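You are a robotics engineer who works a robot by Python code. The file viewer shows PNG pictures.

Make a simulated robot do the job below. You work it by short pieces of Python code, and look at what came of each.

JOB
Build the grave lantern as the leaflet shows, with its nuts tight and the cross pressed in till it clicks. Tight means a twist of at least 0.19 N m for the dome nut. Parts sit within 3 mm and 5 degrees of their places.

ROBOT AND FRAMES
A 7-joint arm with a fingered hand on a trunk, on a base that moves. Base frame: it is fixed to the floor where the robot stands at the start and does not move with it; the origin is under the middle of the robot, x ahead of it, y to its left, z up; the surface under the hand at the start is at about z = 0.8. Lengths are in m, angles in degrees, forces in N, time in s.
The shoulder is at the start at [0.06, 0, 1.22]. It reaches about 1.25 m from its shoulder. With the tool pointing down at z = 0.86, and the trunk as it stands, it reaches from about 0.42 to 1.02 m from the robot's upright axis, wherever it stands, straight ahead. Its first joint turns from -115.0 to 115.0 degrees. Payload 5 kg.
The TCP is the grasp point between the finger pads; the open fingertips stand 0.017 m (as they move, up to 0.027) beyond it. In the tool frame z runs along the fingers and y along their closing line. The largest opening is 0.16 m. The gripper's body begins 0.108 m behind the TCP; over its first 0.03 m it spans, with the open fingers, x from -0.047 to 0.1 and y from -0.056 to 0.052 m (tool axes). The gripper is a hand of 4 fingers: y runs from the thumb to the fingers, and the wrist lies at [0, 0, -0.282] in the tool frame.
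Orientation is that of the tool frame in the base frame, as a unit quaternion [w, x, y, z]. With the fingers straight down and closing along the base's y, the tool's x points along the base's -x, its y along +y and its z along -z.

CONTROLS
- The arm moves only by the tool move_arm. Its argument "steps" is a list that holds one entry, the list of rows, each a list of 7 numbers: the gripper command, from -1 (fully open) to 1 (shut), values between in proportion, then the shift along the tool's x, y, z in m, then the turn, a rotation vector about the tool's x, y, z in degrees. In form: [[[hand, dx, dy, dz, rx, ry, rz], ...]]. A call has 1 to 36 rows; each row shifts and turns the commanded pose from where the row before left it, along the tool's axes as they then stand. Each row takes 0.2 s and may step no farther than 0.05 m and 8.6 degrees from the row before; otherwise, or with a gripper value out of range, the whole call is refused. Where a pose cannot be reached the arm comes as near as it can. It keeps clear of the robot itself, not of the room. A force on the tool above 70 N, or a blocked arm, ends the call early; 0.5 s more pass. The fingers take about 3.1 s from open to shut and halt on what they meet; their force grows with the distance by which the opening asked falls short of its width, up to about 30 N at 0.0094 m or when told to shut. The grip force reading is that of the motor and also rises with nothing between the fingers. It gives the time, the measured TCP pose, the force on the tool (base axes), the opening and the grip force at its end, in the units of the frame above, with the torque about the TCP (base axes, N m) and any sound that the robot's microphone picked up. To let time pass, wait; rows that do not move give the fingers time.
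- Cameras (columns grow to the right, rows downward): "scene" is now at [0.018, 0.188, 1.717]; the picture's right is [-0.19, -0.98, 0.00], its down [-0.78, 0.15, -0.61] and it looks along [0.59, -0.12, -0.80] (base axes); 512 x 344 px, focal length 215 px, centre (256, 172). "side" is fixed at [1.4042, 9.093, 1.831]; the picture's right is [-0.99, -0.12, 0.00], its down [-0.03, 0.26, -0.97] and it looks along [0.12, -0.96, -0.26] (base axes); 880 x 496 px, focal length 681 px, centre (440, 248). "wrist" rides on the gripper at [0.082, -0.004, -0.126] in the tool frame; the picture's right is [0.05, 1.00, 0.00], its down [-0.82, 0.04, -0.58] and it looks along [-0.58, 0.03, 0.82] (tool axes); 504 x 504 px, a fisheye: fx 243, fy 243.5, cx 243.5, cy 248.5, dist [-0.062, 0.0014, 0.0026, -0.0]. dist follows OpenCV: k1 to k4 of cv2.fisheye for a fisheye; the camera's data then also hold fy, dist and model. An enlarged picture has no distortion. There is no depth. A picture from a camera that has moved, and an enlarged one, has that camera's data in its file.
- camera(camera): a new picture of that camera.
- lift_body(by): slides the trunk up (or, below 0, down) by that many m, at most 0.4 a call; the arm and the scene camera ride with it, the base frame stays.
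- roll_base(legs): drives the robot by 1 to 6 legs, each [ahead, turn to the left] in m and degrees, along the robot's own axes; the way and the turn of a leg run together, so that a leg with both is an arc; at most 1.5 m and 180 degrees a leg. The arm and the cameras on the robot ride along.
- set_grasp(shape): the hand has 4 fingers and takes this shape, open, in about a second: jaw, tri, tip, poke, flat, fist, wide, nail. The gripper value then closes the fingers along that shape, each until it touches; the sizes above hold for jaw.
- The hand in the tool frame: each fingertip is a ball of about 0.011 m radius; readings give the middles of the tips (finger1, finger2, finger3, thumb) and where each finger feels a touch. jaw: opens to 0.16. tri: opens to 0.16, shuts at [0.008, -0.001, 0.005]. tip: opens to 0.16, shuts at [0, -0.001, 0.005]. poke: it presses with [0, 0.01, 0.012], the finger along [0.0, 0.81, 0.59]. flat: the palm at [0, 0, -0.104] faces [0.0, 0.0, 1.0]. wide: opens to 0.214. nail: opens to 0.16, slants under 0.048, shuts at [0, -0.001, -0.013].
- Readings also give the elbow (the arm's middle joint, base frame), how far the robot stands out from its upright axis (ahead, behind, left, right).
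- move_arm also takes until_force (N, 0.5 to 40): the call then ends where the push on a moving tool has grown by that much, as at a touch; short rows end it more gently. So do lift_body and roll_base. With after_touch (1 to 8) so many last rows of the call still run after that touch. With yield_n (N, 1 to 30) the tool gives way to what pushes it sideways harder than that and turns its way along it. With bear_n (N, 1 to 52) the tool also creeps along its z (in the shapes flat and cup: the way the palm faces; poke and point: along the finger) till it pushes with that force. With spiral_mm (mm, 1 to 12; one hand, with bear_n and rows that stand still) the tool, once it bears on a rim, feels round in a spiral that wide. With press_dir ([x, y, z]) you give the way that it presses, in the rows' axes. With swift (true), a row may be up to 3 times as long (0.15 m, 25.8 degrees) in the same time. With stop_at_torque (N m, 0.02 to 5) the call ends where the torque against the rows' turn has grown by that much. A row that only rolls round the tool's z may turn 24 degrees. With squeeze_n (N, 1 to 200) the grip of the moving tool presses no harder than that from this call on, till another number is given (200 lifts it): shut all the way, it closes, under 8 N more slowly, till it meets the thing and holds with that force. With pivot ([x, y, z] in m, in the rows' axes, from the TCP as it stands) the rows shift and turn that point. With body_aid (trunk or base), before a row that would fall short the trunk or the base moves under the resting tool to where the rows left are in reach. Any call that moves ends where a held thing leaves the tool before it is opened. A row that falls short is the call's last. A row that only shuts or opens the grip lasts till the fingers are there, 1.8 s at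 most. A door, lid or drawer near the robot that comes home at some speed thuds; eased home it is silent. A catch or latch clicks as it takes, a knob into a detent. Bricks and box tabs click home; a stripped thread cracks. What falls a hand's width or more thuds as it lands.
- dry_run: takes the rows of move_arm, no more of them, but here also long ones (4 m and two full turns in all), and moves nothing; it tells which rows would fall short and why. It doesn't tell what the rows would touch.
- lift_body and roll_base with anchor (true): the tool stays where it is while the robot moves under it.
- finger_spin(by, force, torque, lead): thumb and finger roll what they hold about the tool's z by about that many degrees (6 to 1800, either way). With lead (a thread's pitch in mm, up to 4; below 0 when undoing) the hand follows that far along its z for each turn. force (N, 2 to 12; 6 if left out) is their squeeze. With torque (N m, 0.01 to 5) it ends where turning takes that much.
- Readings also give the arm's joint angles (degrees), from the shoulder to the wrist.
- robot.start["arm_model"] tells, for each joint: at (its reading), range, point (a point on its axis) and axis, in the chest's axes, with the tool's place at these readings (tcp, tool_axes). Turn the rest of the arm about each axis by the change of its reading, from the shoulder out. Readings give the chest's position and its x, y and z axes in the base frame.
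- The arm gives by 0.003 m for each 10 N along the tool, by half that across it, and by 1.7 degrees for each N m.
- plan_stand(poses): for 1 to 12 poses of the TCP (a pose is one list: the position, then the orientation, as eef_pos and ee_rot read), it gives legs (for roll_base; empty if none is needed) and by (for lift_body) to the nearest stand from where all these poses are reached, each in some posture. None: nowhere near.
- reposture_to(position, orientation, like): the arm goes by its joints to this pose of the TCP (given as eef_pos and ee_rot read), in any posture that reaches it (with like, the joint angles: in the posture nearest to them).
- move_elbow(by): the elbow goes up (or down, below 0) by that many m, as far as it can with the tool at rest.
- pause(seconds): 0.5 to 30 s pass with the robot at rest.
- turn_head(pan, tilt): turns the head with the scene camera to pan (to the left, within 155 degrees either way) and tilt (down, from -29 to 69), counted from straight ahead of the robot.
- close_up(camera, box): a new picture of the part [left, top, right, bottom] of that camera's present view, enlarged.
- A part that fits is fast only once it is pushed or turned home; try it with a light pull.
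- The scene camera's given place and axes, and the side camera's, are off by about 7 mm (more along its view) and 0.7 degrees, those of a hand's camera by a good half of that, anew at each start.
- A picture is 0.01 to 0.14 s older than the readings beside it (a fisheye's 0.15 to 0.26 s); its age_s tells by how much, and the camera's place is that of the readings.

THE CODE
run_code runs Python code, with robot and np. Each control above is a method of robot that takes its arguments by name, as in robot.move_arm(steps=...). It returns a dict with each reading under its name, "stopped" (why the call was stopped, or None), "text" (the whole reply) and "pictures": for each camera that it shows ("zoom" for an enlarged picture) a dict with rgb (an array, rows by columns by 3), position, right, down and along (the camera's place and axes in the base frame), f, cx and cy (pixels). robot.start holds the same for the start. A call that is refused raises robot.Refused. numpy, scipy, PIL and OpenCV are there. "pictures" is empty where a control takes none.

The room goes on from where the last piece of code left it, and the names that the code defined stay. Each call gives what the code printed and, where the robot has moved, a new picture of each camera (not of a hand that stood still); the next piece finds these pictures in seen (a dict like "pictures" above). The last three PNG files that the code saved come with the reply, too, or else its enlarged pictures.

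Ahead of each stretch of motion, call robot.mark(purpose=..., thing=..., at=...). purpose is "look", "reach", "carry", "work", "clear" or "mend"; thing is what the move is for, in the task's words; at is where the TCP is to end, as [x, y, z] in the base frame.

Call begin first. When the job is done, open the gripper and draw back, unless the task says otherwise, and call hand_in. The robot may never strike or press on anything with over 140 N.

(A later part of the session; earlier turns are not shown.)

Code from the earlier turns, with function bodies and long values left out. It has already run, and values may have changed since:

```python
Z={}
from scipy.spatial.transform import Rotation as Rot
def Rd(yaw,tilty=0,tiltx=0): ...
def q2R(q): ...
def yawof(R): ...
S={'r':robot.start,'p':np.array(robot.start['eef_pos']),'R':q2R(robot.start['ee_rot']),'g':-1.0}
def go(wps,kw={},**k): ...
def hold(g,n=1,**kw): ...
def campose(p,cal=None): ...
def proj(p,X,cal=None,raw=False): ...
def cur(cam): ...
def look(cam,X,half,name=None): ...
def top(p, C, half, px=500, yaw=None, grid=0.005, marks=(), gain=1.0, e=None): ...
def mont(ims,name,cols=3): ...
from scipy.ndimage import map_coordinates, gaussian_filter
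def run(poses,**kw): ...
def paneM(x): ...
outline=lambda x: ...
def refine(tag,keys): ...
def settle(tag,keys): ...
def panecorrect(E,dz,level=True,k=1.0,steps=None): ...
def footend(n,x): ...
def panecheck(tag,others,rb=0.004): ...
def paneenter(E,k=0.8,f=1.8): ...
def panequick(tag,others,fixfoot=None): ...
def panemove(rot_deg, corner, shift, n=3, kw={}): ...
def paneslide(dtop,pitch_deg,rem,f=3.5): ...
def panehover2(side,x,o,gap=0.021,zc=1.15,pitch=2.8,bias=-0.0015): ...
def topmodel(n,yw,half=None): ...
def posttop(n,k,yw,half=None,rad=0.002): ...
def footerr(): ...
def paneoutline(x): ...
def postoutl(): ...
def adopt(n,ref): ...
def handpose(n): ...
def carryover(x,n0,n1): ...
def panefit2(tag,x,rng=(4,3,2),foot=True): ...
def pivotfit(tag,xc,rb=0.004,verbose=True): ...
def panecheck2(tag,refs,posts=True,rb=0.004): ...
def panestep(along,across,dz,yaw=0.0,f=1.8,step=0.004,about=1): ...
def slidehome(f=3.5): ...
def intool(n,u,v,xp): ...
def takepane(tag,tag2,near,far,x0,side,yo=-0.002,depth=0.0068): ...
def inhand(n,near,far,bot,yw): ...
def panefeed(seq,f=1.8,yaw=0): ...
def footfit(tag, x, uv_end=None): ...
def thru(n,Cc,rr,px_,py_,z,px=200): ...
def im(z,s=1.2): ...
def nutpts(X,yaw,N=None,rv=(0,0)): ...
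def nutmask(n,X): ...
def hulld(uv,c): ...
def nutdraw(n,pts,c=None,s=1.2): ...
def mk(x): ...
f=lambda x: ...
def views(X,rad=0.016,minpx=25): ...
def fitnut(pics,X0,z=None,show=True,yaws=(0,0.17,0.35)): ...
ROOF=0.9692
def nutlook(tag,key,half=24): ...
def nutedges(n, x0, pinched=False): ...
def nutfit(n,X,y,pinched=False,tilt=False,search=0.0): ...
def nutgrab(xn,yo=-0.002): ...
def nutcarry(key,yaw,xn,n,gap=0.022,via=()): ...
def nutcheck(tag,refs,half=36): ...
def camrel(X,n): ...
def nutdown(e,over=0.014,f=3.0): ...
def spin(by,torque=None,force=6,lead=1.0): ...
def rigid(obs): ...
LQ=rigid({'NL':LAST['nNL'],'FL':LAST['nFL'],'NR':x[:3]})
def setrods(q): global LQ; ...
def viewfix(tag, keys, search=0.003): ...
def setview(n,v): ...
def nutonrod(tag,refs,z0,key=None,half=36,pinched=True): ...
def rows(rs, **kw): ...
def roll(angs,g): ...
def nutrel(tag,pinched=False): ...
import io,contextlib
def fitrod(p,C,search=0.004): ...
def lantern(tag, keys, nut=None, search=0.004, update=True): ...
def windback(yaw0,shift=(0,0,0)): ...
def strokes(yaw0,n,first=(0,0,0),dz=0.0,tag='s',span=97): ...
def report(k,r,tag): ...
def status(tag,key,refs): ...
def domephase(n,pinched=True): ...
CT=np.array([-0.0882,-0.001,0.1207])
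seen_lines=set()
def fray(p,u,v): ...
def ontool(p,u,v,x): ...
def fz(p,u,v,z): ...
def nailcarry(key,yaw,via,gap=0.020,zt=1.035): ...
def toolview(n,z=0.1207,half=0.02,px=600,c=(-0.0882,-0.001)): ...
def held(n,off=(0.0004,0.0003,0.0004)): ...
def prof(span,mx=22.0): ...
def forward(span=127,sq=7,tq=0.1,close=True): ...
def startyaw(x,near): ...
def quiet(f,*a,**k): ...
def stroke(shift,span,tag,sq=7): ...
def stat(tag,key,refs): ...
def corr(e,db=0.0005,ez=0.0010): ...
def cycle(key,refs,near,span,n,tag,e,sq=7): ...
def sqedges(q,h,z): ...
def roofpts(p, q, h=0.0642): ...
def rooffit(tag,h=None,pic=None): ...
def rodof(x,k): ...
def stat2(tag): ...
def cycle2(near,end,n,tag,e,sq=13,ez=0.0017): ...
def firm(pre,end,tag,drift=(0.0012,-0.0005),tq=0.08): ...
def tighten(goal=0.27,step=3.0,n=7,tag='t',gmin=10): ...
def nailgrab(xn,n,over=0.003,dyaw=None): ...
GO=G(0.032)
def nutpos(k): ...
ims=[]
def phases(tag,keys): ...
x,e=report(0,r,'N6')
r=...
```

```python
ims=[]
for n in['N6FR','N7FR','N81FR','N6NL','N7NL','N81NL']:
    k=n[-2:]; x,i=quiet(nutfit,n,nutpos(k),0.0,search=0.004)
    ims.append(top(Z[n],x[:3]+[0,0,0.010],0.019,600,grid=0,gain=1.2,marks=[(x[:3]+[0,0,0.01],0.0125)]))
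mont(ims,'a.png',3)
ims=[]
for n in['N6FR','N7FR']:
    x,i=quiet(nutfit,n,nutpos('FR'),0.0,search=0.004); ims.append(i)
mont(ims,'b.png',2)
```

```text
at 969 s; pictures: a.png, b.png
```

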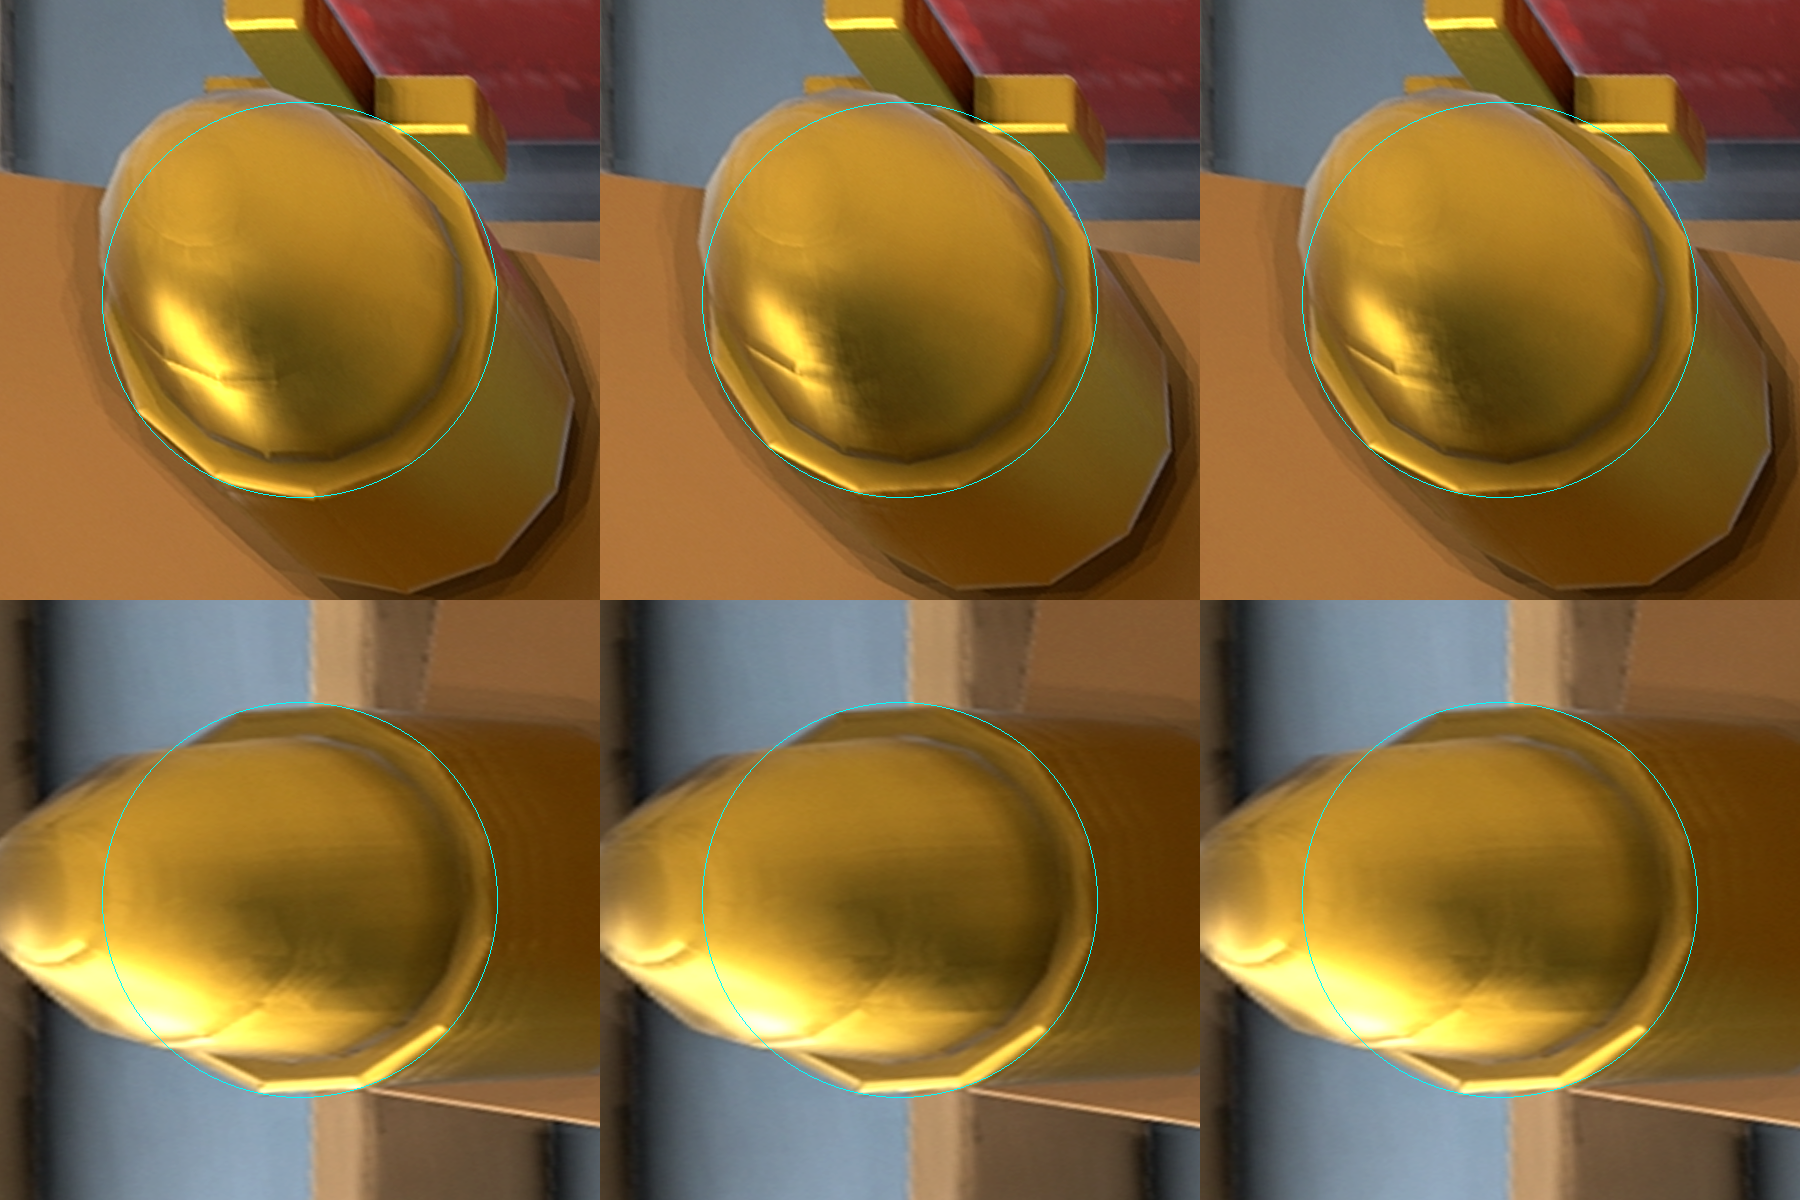

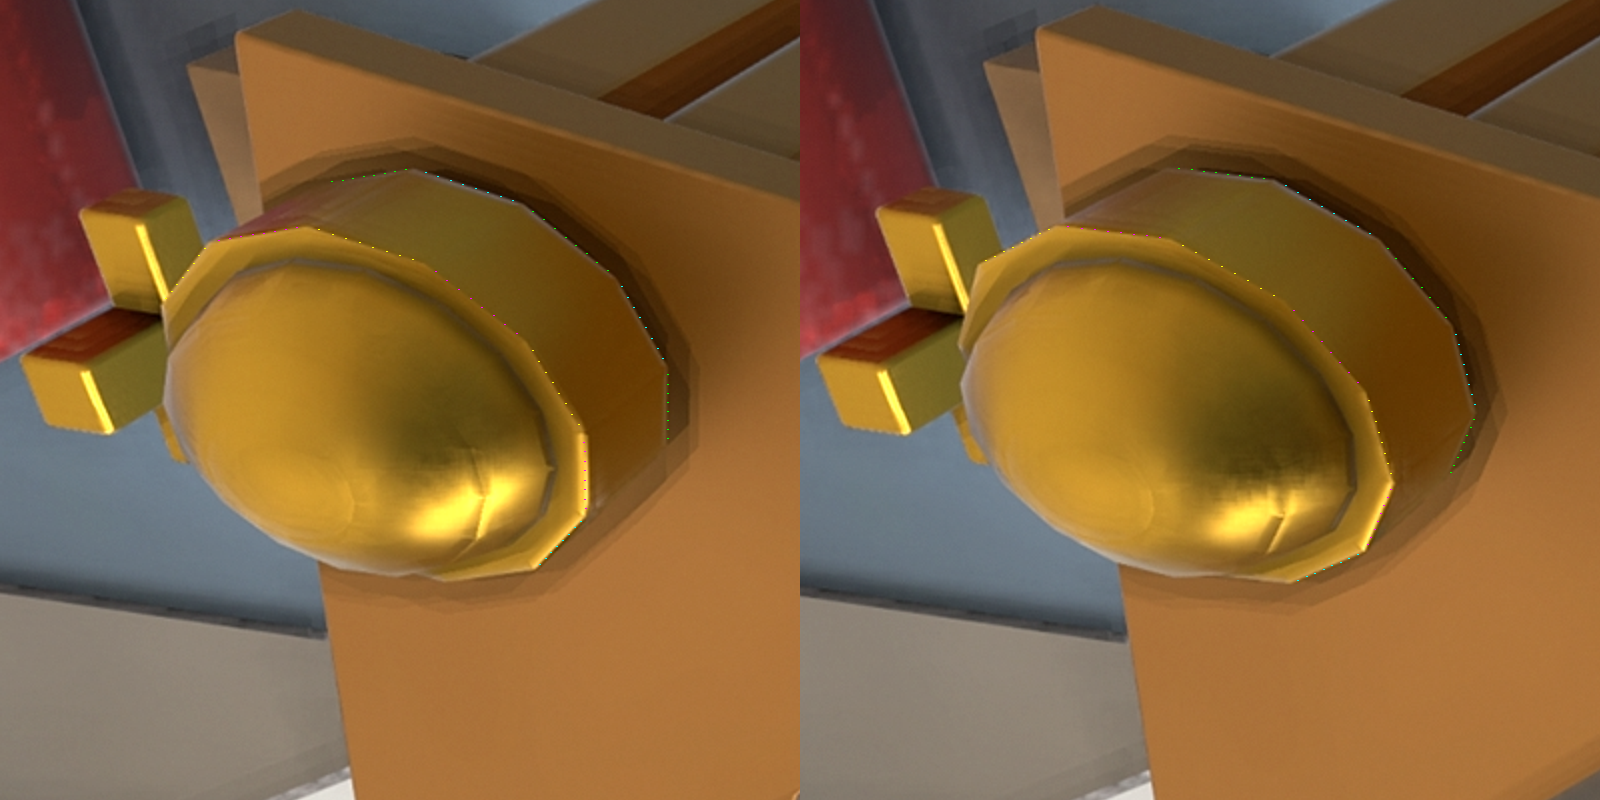

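```python
def ph16(n,X0,pinched=False,wide=60):
    x,i=quiet(nutfit,n,X0,0.0,pinched=pinched,search=0.004)
    o=campose(Z[n])[0]-x[:3]; az=np.arctan2(o[1],o[0]); g=np.asarray(Z[n]['rgb']).astype(float); b=gaussian_filter(g[...,2]/(g[...,0]+20),0.6)
    th=az+np.radians(np.arange(-wide,wide+.1,0.5)); rs=np.arange(0.0096,0.0113,0.00002)
    Pn=x[:3]+np.stack([rs[None]*np.cos(th)[:,None],rs[None]*np.sin(th)[:,None],np.full((len(th),len(rs)),0.0102)],-1); uv=proj(Z[n],Pn.reshape(-1,3))-0.5
    v=map_coordinates(b,[uv[:,1],uv[:,0]],order=1).reshape(len(th),len(rs)); v=v-gaussian_filter(v,(0,15)); rr=rs[gaussian_filter(v,(1,1)).argmax(1)]; best=[]
    for ph in np.arange(0,22.5,0.25):
        d=(th-np.radians(ph))%(np.pi/8)-np.pi/16; base=0.0104*np.cos(np.pi/16)/np.cos(d); Am=np.c_[np.ones(len(th)),np.cos(th),np.sin(th)]; res=rr-base
        w=np.ones(len(th))
        for _ in range(4): c=np.linalg.lstsq(Am*w[:,None],res*w,rcond=None)[0]; r2=res-Am@c; w=1/np.sqrt(1+(r2/0.00008)**2)
        best.append((np.mean(np.minimum(np.abs(r2),0.0002)),ph))
    e,ph=min(best); v12=np.degrees(x[3])%30; diffs=[(ph-(v12+30*k)+11.25)%22.5-11.25 for k in range(3)]; k=int(np.argmin(np.abs(diffs)))
    print(n,Z[n]['rd']['time_s'],'12: %.1f 16: %.1f'%(v12,ph),'fit %.3f/%.3f'%(e*1000,max(best)[0]*1000),'diffs',np.round(diffs,1),'-> angle mod 90: %.1f'%(v12+30*k)); return x
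def athand(n): return campose(Z[n])[0]+q2R(Z[n]['rd']['ee_rot']).apply(CT+[0,0,0.001])
print('NR')
for n in['v115x0_n','v118x0_n']: ph16(n,athand(n))
ph16('h1x3_n',athand('h1x3_n'),True,40)
ph16('N0_n',nutpos('NR')); ph16('N2_n',athand('N2_n')); ph16('N7NR',nutpos('NR'))
print('FR')
for n in['j9_n','k7_n']: ph16(n,athand(n))
for n in['N5FR','N6FR','N7FR','N81FR']: ph16(n,nutpos('FR'))
print('NL')
for n in['J1_n','J6_n']: ph16(n,athand(n))
for n in['N6NL','N81NL']: ph16(n,nutpos('NL'))
print('FL')
for n in['G3_n','G8_n']: ph16(n,athand(n))
```

```text
NR
v115x0_n 544.5 12: 10.3 16: 3.0 fit 0.027/0.109 diffs [-7.3  7.7  0.2] -> angle mod 90: 70.3
v118x0_n 556.6 12: 8.4 16: 1.0 fit 0.021/0.103 diffs [-7.4  7.6  0.1] -> angle mod 90: 68.4
h1x3_n 561.3 12: 4.9 16: 20.2 fit 0.009/0.095 diffs [-7.2  7.8  0.3] -> angle mod 90: 64.9
N0_n 928.7 12: 20.7 16: 13.2 fit 0.012/0.096 diffs [-7.4  7.6  0.1] -> angle mod 90: 80.7
N2_n 931.0 12: 20.9 16: 13.5 fit 0.027/0.105 diffs [-7.4  7.6  0.1] -> angle mod 90: 80.9
N7NR 938.3 12: 9.8 16: 2.5 fit 0.025/0.107 diffs [-7.3  7.7  0.2] -> angle mod 90: 69.8
FR
j9_n 683.9 12: 25.9 16: 3.5 fit 0.009/0.097 diffs [ 0.1 -7.4  7.6] -> angle mod 90: 25.9
k7_n 697.2 12: 6.2 16: 6.5 fit 0.022/0.106 diffs [ 0.3 -7.2  7.8] -> angle mod 90: 6.2
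N5FR 935.6 12: 15.1 16: 14.8 fit 0.044/0.107 diffs [-0.3 -7.8  7.2] -> angle mod 90: 15.1
N6FR 936.2 12: 16.9 16: 16.5 fit 0.040/0.106 diffs [-0.4 -7.9  7.1] -> angle mod 90: 16.9
N7FR 938.3 12: 0.6 16: 7.5 fit 0.054/0.107 diffs [ 6.9 -0.6 -8.1] -> angle mod 90: 30.6
N81FR 968.7 12: 0.4 16: 7.8 fit 0.053/0.104 diffs [ 7.3 -0.2 -7.7] -> angle mod 90: 30.4
NL
J1_n 913.5 12: 1.1 16: 16.0 fit 0.022/0.103 diffs [-7.6  7.4 -0.1] -> angle mod 90: 61.1
J6_n 924.8 12: 25.8 16: 18.5 fit 0.015/0.099 diffs [-7.3  7.7  0.2] -> angle mod 90: 85.8
N6NL 936.2 12: 1.1 16: 2.0 fit 0.095/0.121 diffs [ 0.9 -6.6  8.4] -> angle mod 90: 1.1
N81NL 968.7 12: 1.0 16: 2.2 fit 0.102/0.121 diffs [ 1.3 -6.2  8.8] -> angle mod 90: 1.0
FL
G3_n 803.5 12: 17.8 16: 17.8 fit 0.009/0.097 diffs [-0.  -7.5  7.5] -> angle mod 90: 17.8
G8_n 813.7 12: 4.5 16: 4.8 fit 0.011/0.098 diffs [ 0.2 -7.3  7.7] -> angle mod 90: 4.5
at 969 s; pictures: none, as the robot has not moved
```

```python
def ph(n,X0,pinched=False):
    buf=io.StringIO()
    with contextlib.redirect_stdout(buf): x=ph16(n,X0,pinched,40 if pinched else 60)
    return x,float(buf.getvalue().split()[-1])
REF={'NR':69.8,'FR':6.2,'NL':85.8,'FL':4.5}; LOG=[]
def phases(tag,keys):
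    out={}; X={}
    for k in keys:
        c=proj(cur('wrist'),nutpos(k))
        if np.hypot(c[0]-243.5,c[1]-248.5)>240: continue
        look('wrist',nutpos(k)+[0,0,0.008],32,tag+k); x,i=quiet(nutfit,tag+k,nutpos(k),0.0,search=0.004); X[k]=x
    dy=0.0
    if len(X)>1:
        ks=list(X); Pm=np.array([X[k][:2] for k in ks]); Qm=np.array([nutpos(k)[:2] for k in ks]); Pm-=Pm.mean(0); Qm-=Qm.mean(0)
        dy=np.degrees(np.arctan2((Qm[:,0]*Pm[:,1]-Qm[:,1]*Pm[:,0]).sum(),(Qm*Pm).sum()))
    for k in X: out[k]=round(float((np.degrees(X[k][3])-dy)%30),1)
    print('   t',S['r']['time_s'],'frame %.1f'%dy,'corner angles',out); LOG.append((S['r']['time_s'],out)); return X
S['R']=q2R(S['r']['ee_rot']); p0=S['p'].copy(); t=nutpos('FR')
robot.mark(purpose="mend",thing="dome nut",at=[float(t[0]),float(t[1]),0.969])
r=go([(p0+[0,0,0.048],Rd(72)),([0.61,0.012,1.018],Rd(0)),([t[0],t[1],1.017],Rd(-70)),([t[0],t[1],0.998],Rd(-74.5))],rad=0.02,v=0.03,acc=0.005,w=8.3)
r=hold(S['g'],1)
X=phases('P0',['NR','FR','FL','NL']); xn=X['FR']; print((camrel(xn[:3],'P0FR')-CT)*1000)
for k in X: ph16('P0'+k,nutpos(k))
mont([top(Z['P0'+k],X[k][:3]+[0,0,0.010],0.019,450,grid=0,gain=1.2) for k in X],'a.png',4)
```

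```text
t 974.3 pos [0.6464, -0.0065, 0.9989] yaw -74.89 zax [-0.0016  0.0012] F [-0.7, 0.2, 0.2] M [0.0, -0.01, 0.01] w 0.0323 gf 0.1 | err mm [-0.6 -0.6  0.9]
t 974.6 pos [0.6463, -0.0066, 0.9991] yaw -74.89 zax [-0.0016  0.0012] F [-0.7, 0.4, -1.1] M [-0.01, -0.03, 0.0] w 0.0323 gf 0.0 | err mm [-0.7 -0.7  1.1]
   >> mean force: [0.65, -0.17, 0.11]
   t 974.6 frame 0.3 corner angles {'NR': 9.6, 'FR': 0.3, 'FL': 26.5, 'NL': 0.7}
[ 2.1825  1.5399 31.5161]
P0NR 974.6 12: 9.9 16: 2.2 fit 0.014/0.098 diffs [-7.6  7.4 -0.1] -> angle mod 90: 69.9
P0FR 974.6 12: 0.6 16: 8.0 fit 0.010/0.094 diffs [ 7.4 -0.1 -7.6] -> angle mod 90: 30.6
P0FL 974.6 12: 26.8 16: 4.2 fit 0.017/0.098 diffs [-0.  -7.5  7.5] -> angle mod 90: 26.8
P0NL 974.6 12: 1.0 16: 0.8 fit 0.034/0.106 diffs [-0.3 -7.8  7.2] -> angle mod 90: 1.0
at 975 s; pictures: scene, wrist, side, a.png
```

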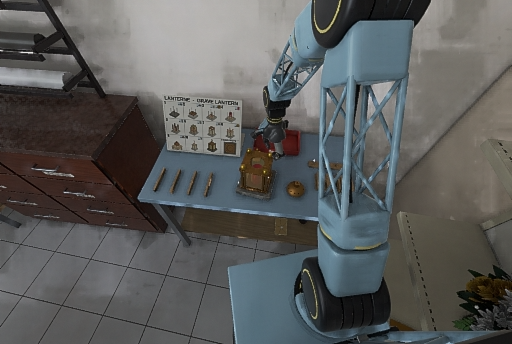

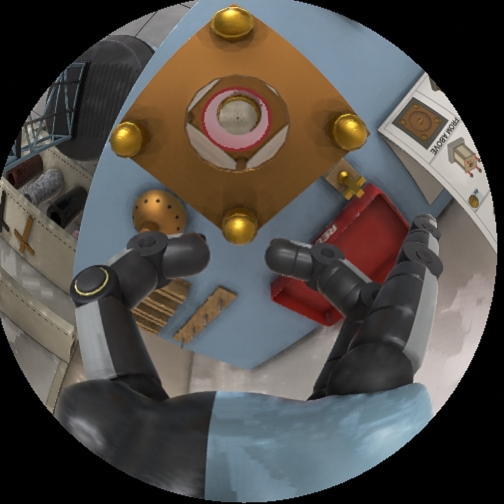

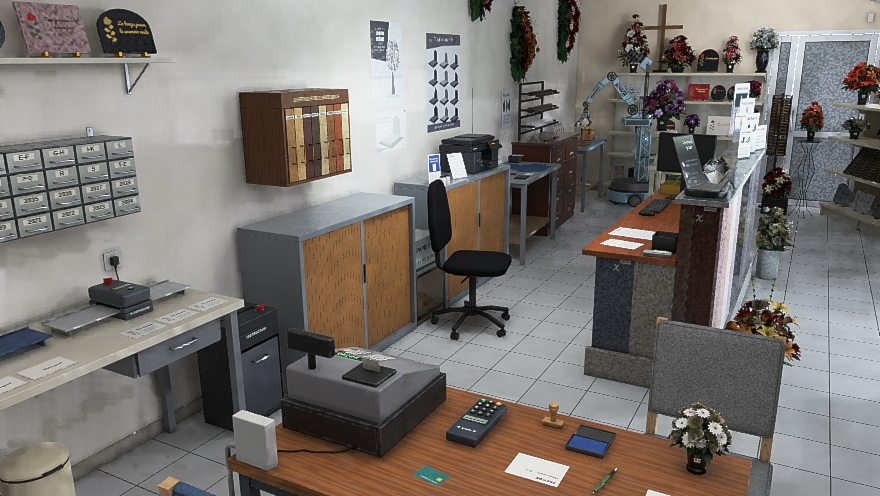

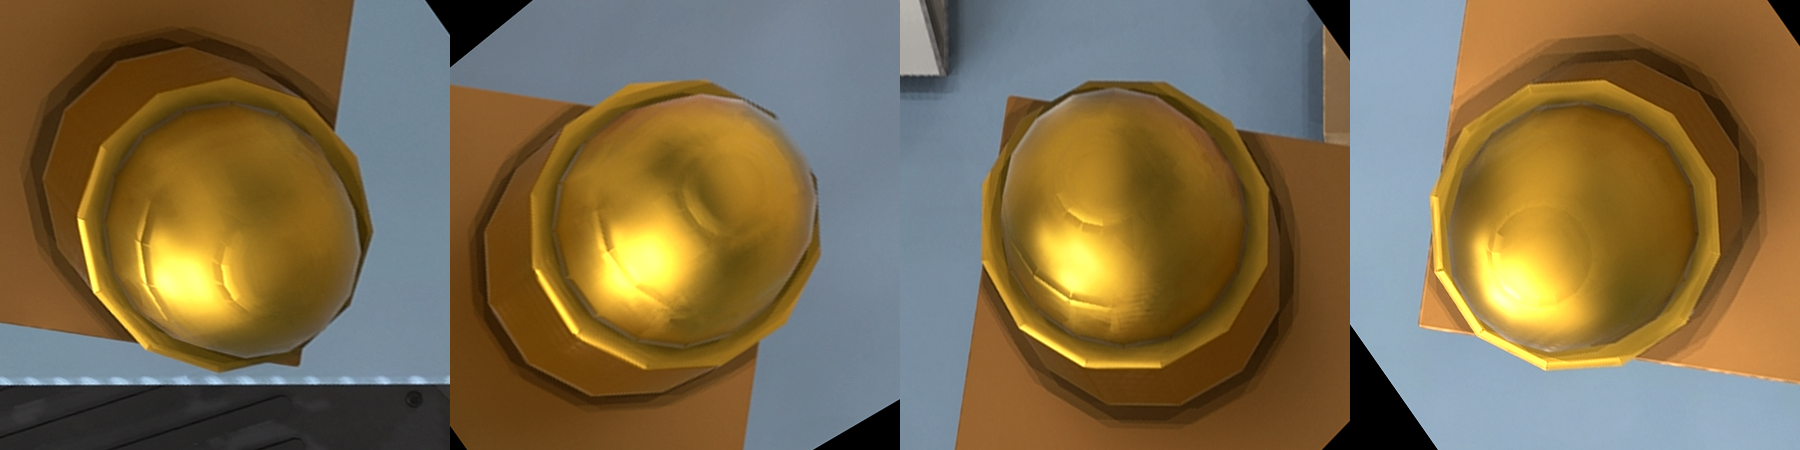

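```python
def descend(xn,n,dyaw=None,ez=0.0013):
    R=q2R(S['r']['ee_rot']); e=camrel(xn[:3],n)-CT; d=R.apply(e); p0=S['p'].copy(); R0_=S['R']; dz=-d[2]-ez
    if dyaw is None: dyaw=(np.degrees(xn[3])+15-yawof(R)+15)%30-15
    ds=list(np.arange(0.005,dz-0.004,0.005))+[dz-0.002,dz,dz]
    r=quiet(run,[(p0+np.r_[d[:2],0]*0.9*min(1,(i+1)/3)+[0,0,-h],Rot.from_euler('z',dyaw*min(1,(i+1)/4),degrees=True)*R0_,S['g']) for i,h in enumerate(ds)],until_force=2.5)
    x,e=quiet(nutrel,n+'d',False); print('t',r['time_s'],r['stopped'],'F',r['contact_force'],'nut',np.round(e*1000,1),'vertex %.1f'%(np.degrees(x[3])%30)); return r,x,e
r,x,e=descend(xn,'P0FR')
phases('P1',['NR','FL','NL'])
```

```text
t 976.4 None F [0.2, -0.5, 2.2] nut [-1.1  0.4  0.9] vertex 0.6
   t 976.4 frame 0.3 corner angles {'NR': 9.6, 'FL': 26.6, 'NL': 0.7}
at 976 s; pictures: scene, wrist, side, a.png
```

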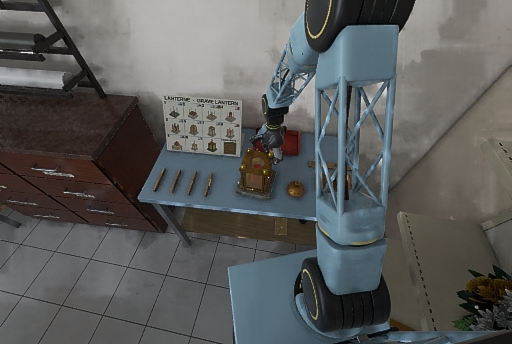

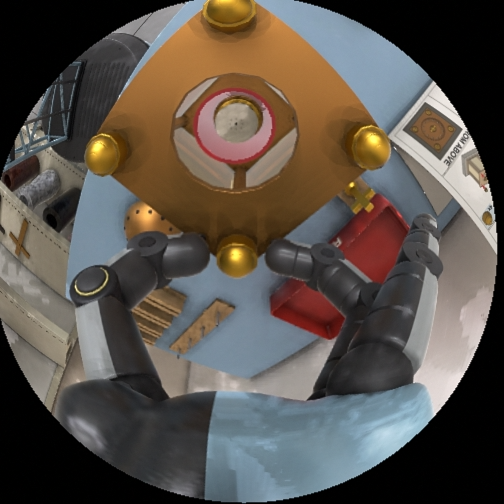

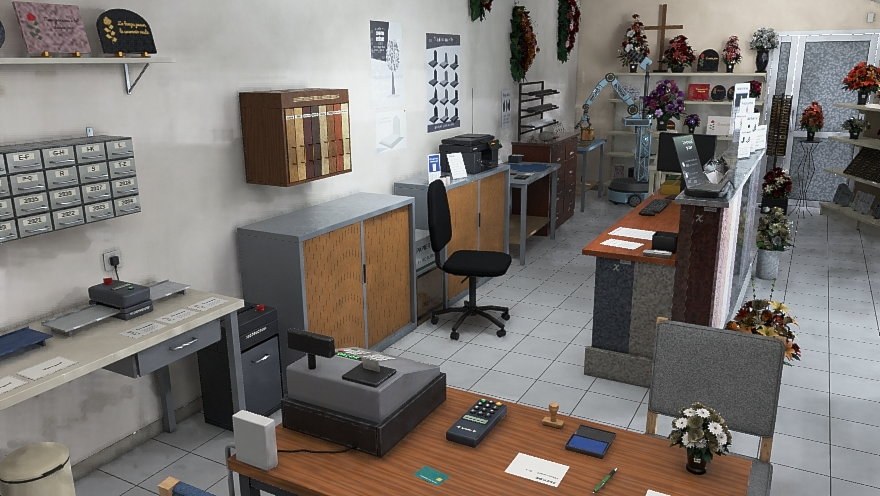

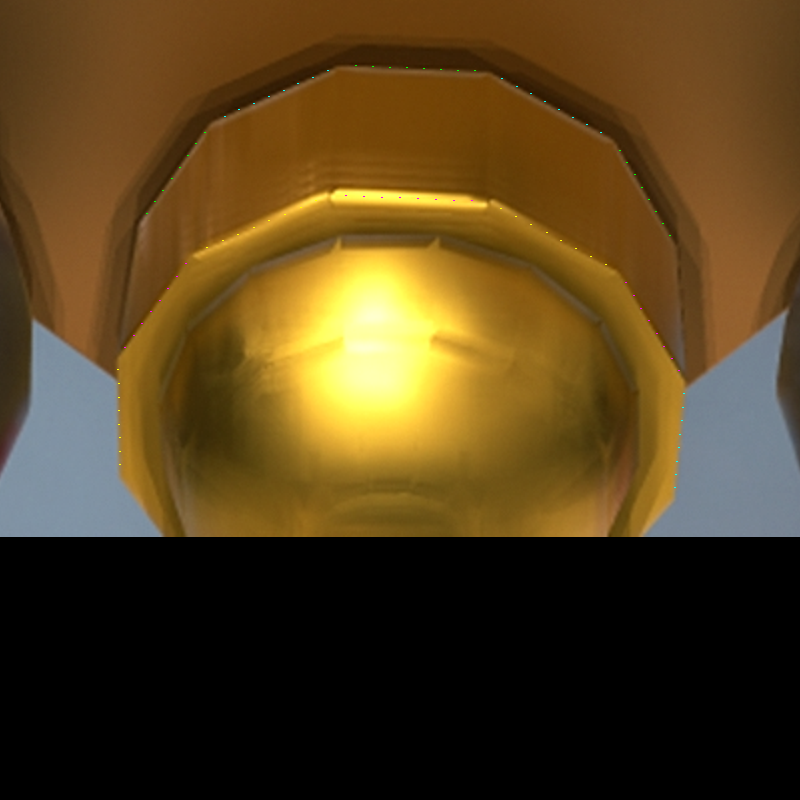

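```python
robot.mark(purpose="work",thing="dome nut",at=[0.647,-0.006,0.969])
r=rows([[GO,-0.001,0,-0.001,0,0,0],[GO,0,0,0,0,0,0]])
x,e=quiet(nutrel,'P2',False); print(np.round(e*1000,1),np.degrees(x[3])%30)
if np.abs(e[:2]).max()<0.0013 and 0.0011<e[2]<0.0026:
    r=rows([[1,0,0,0,0,0,0]]*3,squeeze_n=200); x,e=report(0,r,'P3'); phases('P3',['NR','FL','NL'])
```

```text
t 977.0 pos [0.6471, -0.0054, 0.9687] yaw -74.31 zax [-0.002  0.004] F [0.3, 0.5, 1.0] M [-0.02, 0.01, 0.0] w 0.0326 gf 0.1 | err mm [-1.  -0.9 -0.1]
[-0.8  0.4  0.7] 0.565431488510992
at 977 s; pictures: scene, wrist, side, a.png
```

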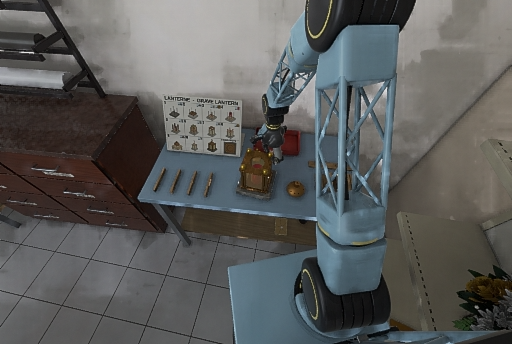

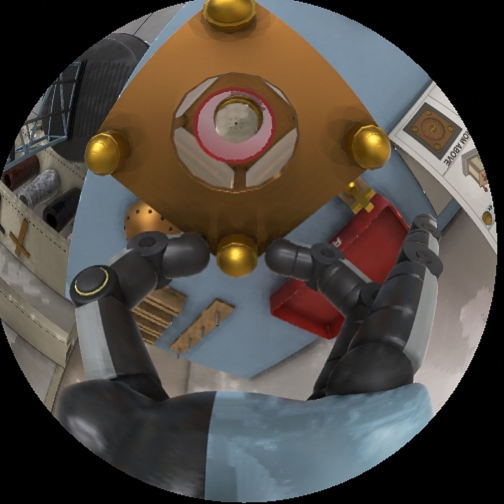

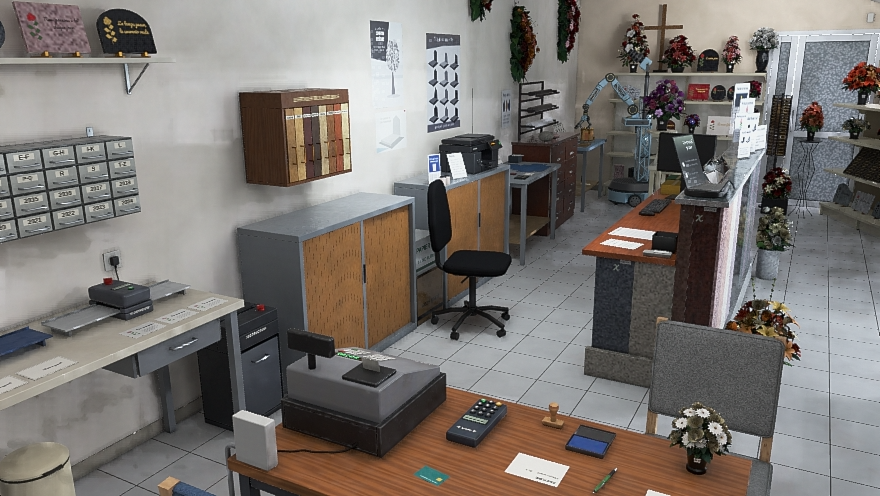

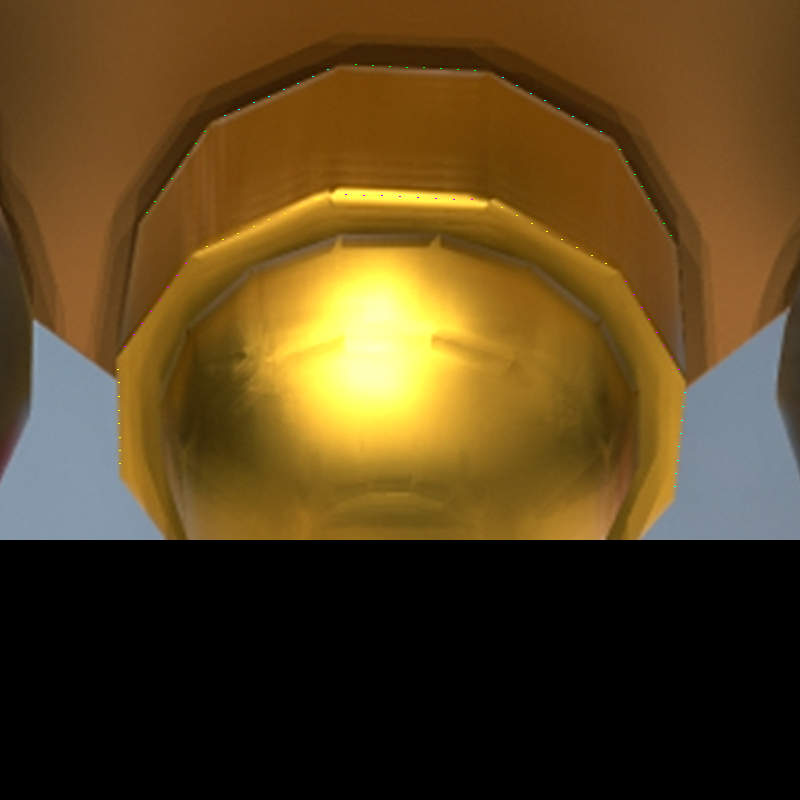

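```python
r=rows([[GO,-0.0006,0,-0.001,0,0,0],[GO,0,0,0,0,0,0]])
x,e=quiet(nutrel,'P2',False); print(np.round(e*1000,1),np.degrees(x[3])%30)
if np.abs(e[:2]).max()<0.0013 and 0.0011<e[2]<0.0028:
    r=rows([[1,0,0,0,0,0,0]]*3,squeeze_n=200); x,e=report(0,r,'P3'); phases('P3',['NR','FL','NL'])
```

```text
t 977.6 pos [0.6483, -0.0051, 0.9698] yaw -74.31 zax [-0.002  0.004] F [0.1, 0.0, 0.0] M [0.04, 0.02, 0.03] w 0.0326 gf 0.0 | err mm [0.1 0.  0. ]
[ 0.3 -0.2  1.7] 0.58591697919679
t 979.5 pos [0.6471, -0.0056, 0.9703] yaw -74.63 zax [-0.0032  0.0024] F [1.5, 0.9, -0.1] M [0.0, 0.0, -0.09] w 0.0169 gf 29.4 | err mm [-1.1 -0.5  0.5]
   >> mean force: [0.61, 0.19, 0.08]
   >> touch: [-, [0.001, 0.0112, -0.0133], -, [-0.0009, -0.0128, -0.014]]
0 t 979.5 yaw -74.6 F [1.5, 0.9, -0.1] Mz -0.09 w 0.0169 gf 29.4 nut [-1.7  0.1  5.7] vertex 1.5  | [None, [0.001, 0.0112, -0.0133], None, [-0.0009, -0.0128, -0.014]]
   t 979.5 frame 0.2 corner angles {'NR': 9.5, 'FL': 26.7, 'NL': 0.7}
at 980 s; pictures: scene, wrist, side, a.png
```

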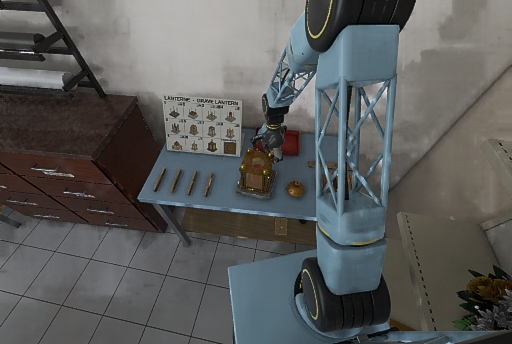

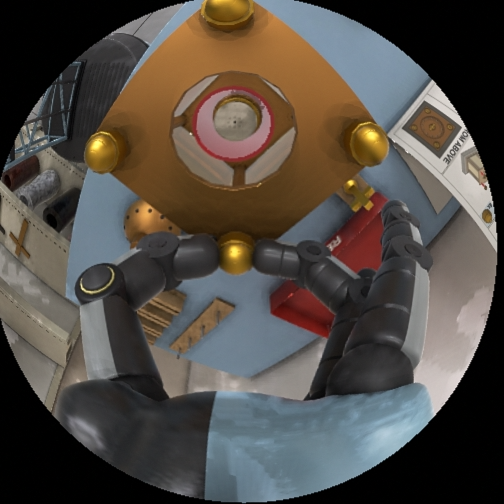

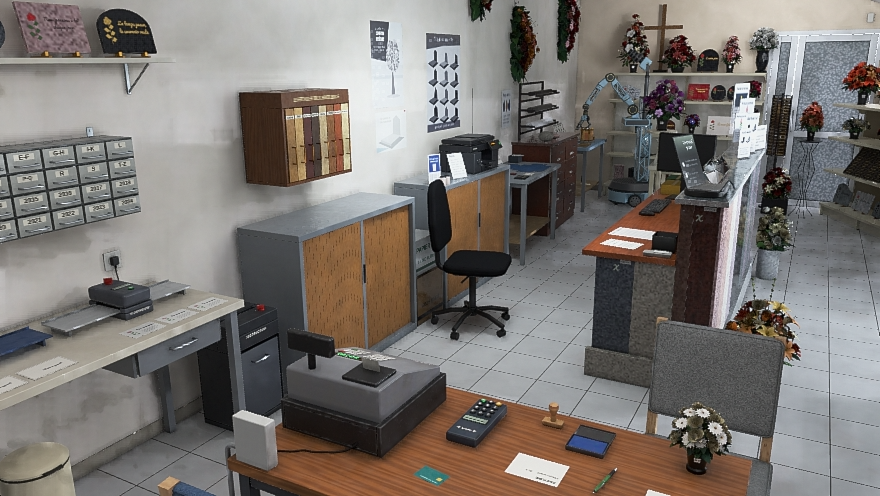

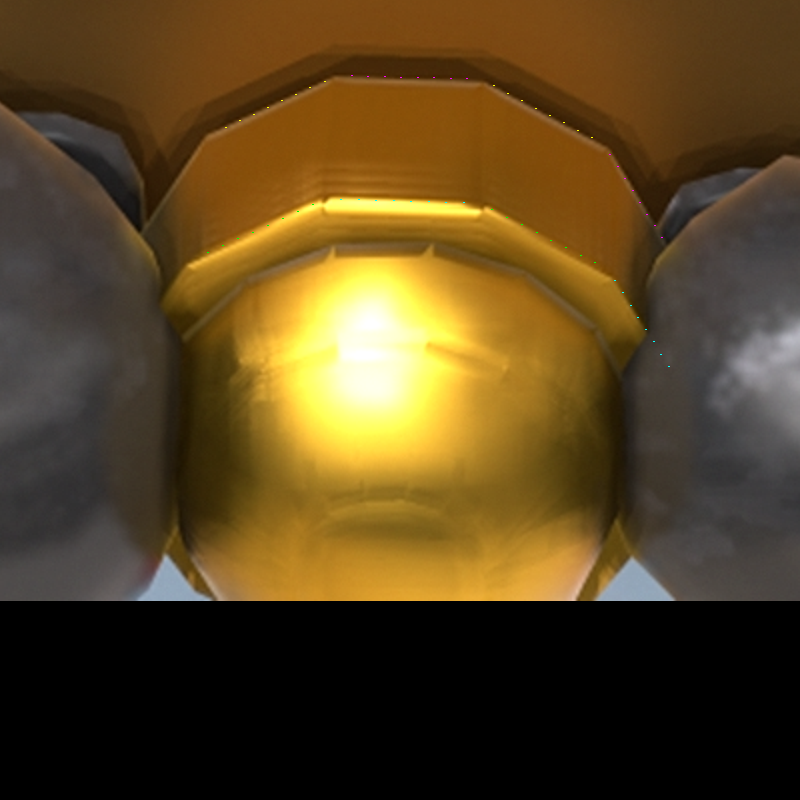

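```python
def tighten2(goal,step,n,tag,others):
    Ms=[]
    for k in range(n):
        r=quiet(rows,roll([step/2,step/2],1.0),stop_at_torque=0.25)
        x,e=report(k,r,tag); extra_=[l for l in r['text'].split('\n') if l.split(':')[0] not in seen_lines]
        if extra_: print('   >>',extra_)
        phases(tag+str(k),others); Ms.append(r['moment'][2]); s=e[0]+0.73*e[2]
        if r['stopped'] or np.mean(Ms[-2:])>=goal or r['gripper_force']<10 or np.linalg.norm(r['contact_force'])>8 or not -0.0015<s<0.004: break
    return r
r=tighten2(0.28,5.0,9,'P4',['NR','FL','NL'])
```

```text
0 t 980.3 yaw -79.4 F [2.4, 1.1, 0.2] Mz 0.06 w 0.0169 gf 29.2 nut [-2.  -0.1  5.3] vertex 28.8  | [None, [-0.0002, 0.0112, -0.0126], None, [0.0003, -0.0138, -0.0147]]
   t 980.3 frame -1.7 corner angles {'NR': 9.5, 'FL': 26.4, 'NL': 0.4}
1 t 981.0 yaw -84.3 F [3.6, -0.1, 1.0] Mz 0.13 w 0.0165 gf 29.8 nut [-1.7 -0.1  6.3] vertex 28.7  | [None, [0.0002, 0.0114, -0.0128], None, [-0.0001, -0.0133, -0.0138]]
   t 981.0 frame -0.8 corner angles {'NR': 9.6, 'FL': 26.6, 'NL': 0.9}
2 t 981.7 yaw -89.2 F [2.3, 0.3, -0.1] Mz 0.16 w 0.0164 gf 30.7 nut [-2.2 -0.1  6.5] vertex 25.9  | [None, [0.0001, 0.0113, -0.0128], None, [-0.0005, -0.0116, -0.0139]]
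   t 981.7 frame -0.7 corner angles {'NR': 9.5, 'FL': 26.4, 'NL': 0.9}
3 t 982.5 yaw -94.1 F [1.4, 1.5, 0.2] Mz 0.16 w 0.0164 gf 30.2 nut [-2.  -0.   6.1] vertex 22.2  | [None, [-0.0003, 0.0109, -0.0133], None, [0.0011, -0.0129, -0.0144]]
   t 982.5 frame 0.1 corner angles {'NR': 9.6, 'FL': 26.4, 'NL': 0.6}
4 t 983.2 yaw -99.1 F [-0.5, 0.9, -0.6] Mz 0.23 w 0.0164 gf 30.1 nut [-1.1 -0.2  5.4] vertex 18.3  | [None, [-0.0011, 0.0109, -0.0123], None, [0.0016, -0.0129, -0.0145]]
   t 983.2 frame -1.6 corner angles {'NR': 9.7, 'FL': 26.7, 'NL': 0.7}
5 t 983.9 yaw -104.1 F [-0.6, 0.3, 0.1] Mz 0.24 w 0.0165 gf 30.3 nut [-1.3 -0.7  5.6] vertex 13.5  | [None, [-0.0008, 0.0112, -0.0128], None, [0.0011, -0.013, -0.0139]]
   t 983.9 frame -1.7 corner angles {'NR': 9.5, 'FL': 26.5, 'NL': 0.6}
6 t 984.6 yaw -109.0 F [2.7, -0.4, -0.2] Mz 0.24 w 0.0163 gf 30.4 nut [0.  0.1 3.9] vertex 10.0  | [None, [-0.0011, 0.0104, -0.0131], None, [0.0019, -0.0127, -0.0135]]
   t 984.6 frame -1.4 corner angles {'NR': 9.7, 'FL': 26.4, 'NL': 0.5}
7 t 985.4 yaw -114.2 F [0.2, 0.3, 0.0] Mz 0.31 w 0.0166 gf 30.2 nut [-0.3  0.4  4.3] vertex 5.9  | [None, [-0.001, 0.0113, -0.0128], None, [0.0005, -0.012, -0.0145]]
   t 985.4 frame -0.9 corner angles {'NR': 9.7, 'FL': 26.5, 'NL': 0.5}
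8 t 986.0 yaw -118.7 F [0.1, 0.6, 0.7] Mz 0.29 w 0.0166 gf 29.5 nut [-1.2 -0.1  5.5] vertex 1.7  | [None, [-0.0007, 0.0106, -0.012], None, [0.0013, -0.0132, -0.0139]]
   t 986.0 frame -2.0 corner angles {'NR': 9.5, 'FL': 26.5, 'NL': 0.7}
at 986 s; pictures: scene, wrist, side, a.png
```

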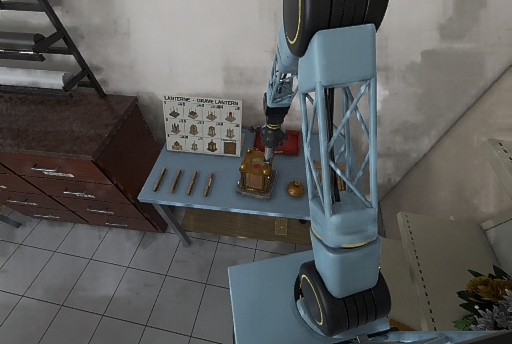

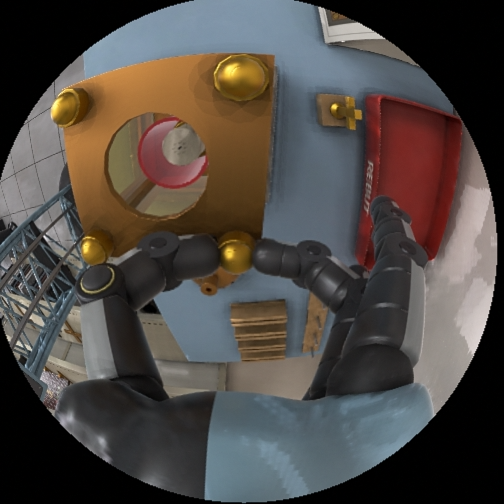

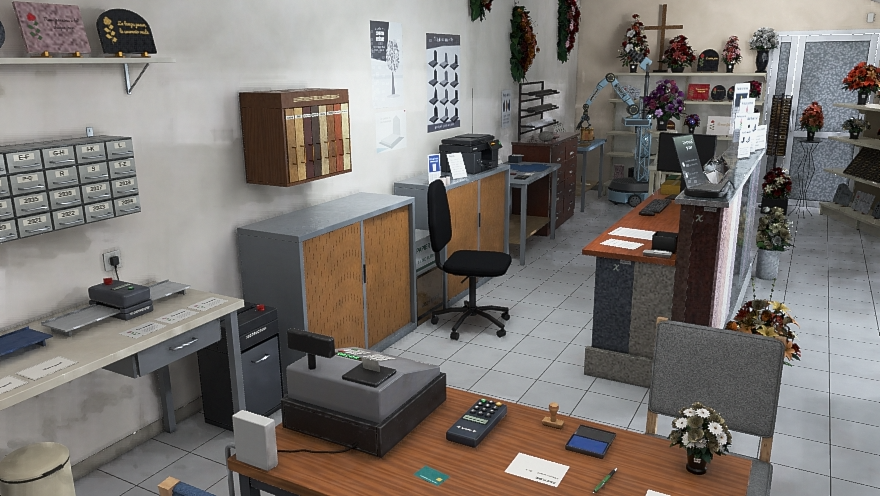

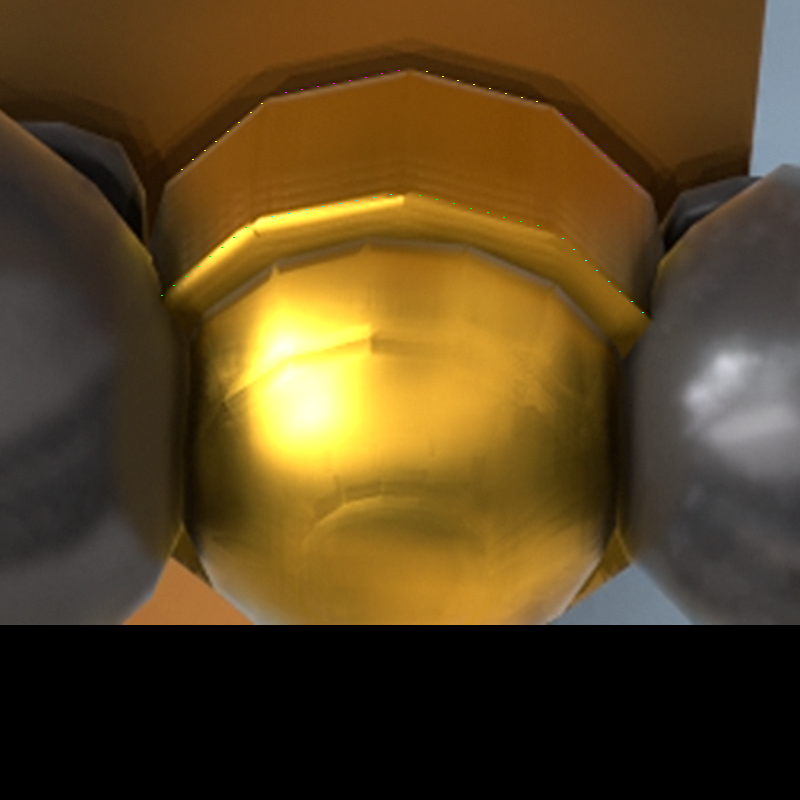

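```python
r=rows(roll([-3,-4,-3],1.0)); x,e=report(0,r,'P5'); phases('P5',['NR','FL','NL'])
robot.mark(purpose="clear",thing="dome nut",at=[0.647,-0.006,1.01])
r=rows([[GO,0,0,0,0,0,0]]); X=phases('P6',['NR','FR','FL','NL']); ph16('P6FR',nutpos('FR'))
```

```text
t 986.8 pos [0.6483, -0.006, 0.9716] yaw -109.63 zax [-0.0007  0.0044] F [0.6, 1.4, 0.5] M [-0.02, -0.02, -0.12] w 0.0166 gf 30.2 | err mm [ 0.1 -0.9  1.8]
   >> touch: [-, [0.0005, 0.011, -0.0131], -, [-0.0005, -0.0131, -0.0148]]
0 t 986.8 yaw -109.6 F [0.6, 1.4, 0.5] Mz -0.12 w 0.0166 gf 30.2 nut [ 0.5 -0.2  2.7] vertex 5.2  | [None, [0.0005, 0.011, -0.0131], None, [-0.0005, -0.0131, -0.0148]]
   t 986.8 frame 2.0 corner angles {'NR': 9.7, 'FL': 26.3, 'NL': 0.3}
t 988.6 pos [0.6483, -0.006, 0.9715] yaw -109.63 zax [-0.0023  0.0033] F [-0.3, 0.2, 0.6] M [0.0, 0.01, -0.04] w 0.0338 gf 0.1 | err mm [ 0.1 -0.9  1.7]
   >> mean force: [0.04, 0.13, 0.43]
   t 988.6 frame 0.2 corner angles {'NR': 9.6, 'FR': 3.7, 'FL': 26.6, 'NL': 0.4}
P6FR 988.6 12: 3.9 16: 4.2 fit 0.009/0.097 diffs [ 0.4 -7.1  7.9] -> angle mod 90: 3.9
at 989 s; pictures: scene, wrist, side, a.png
```

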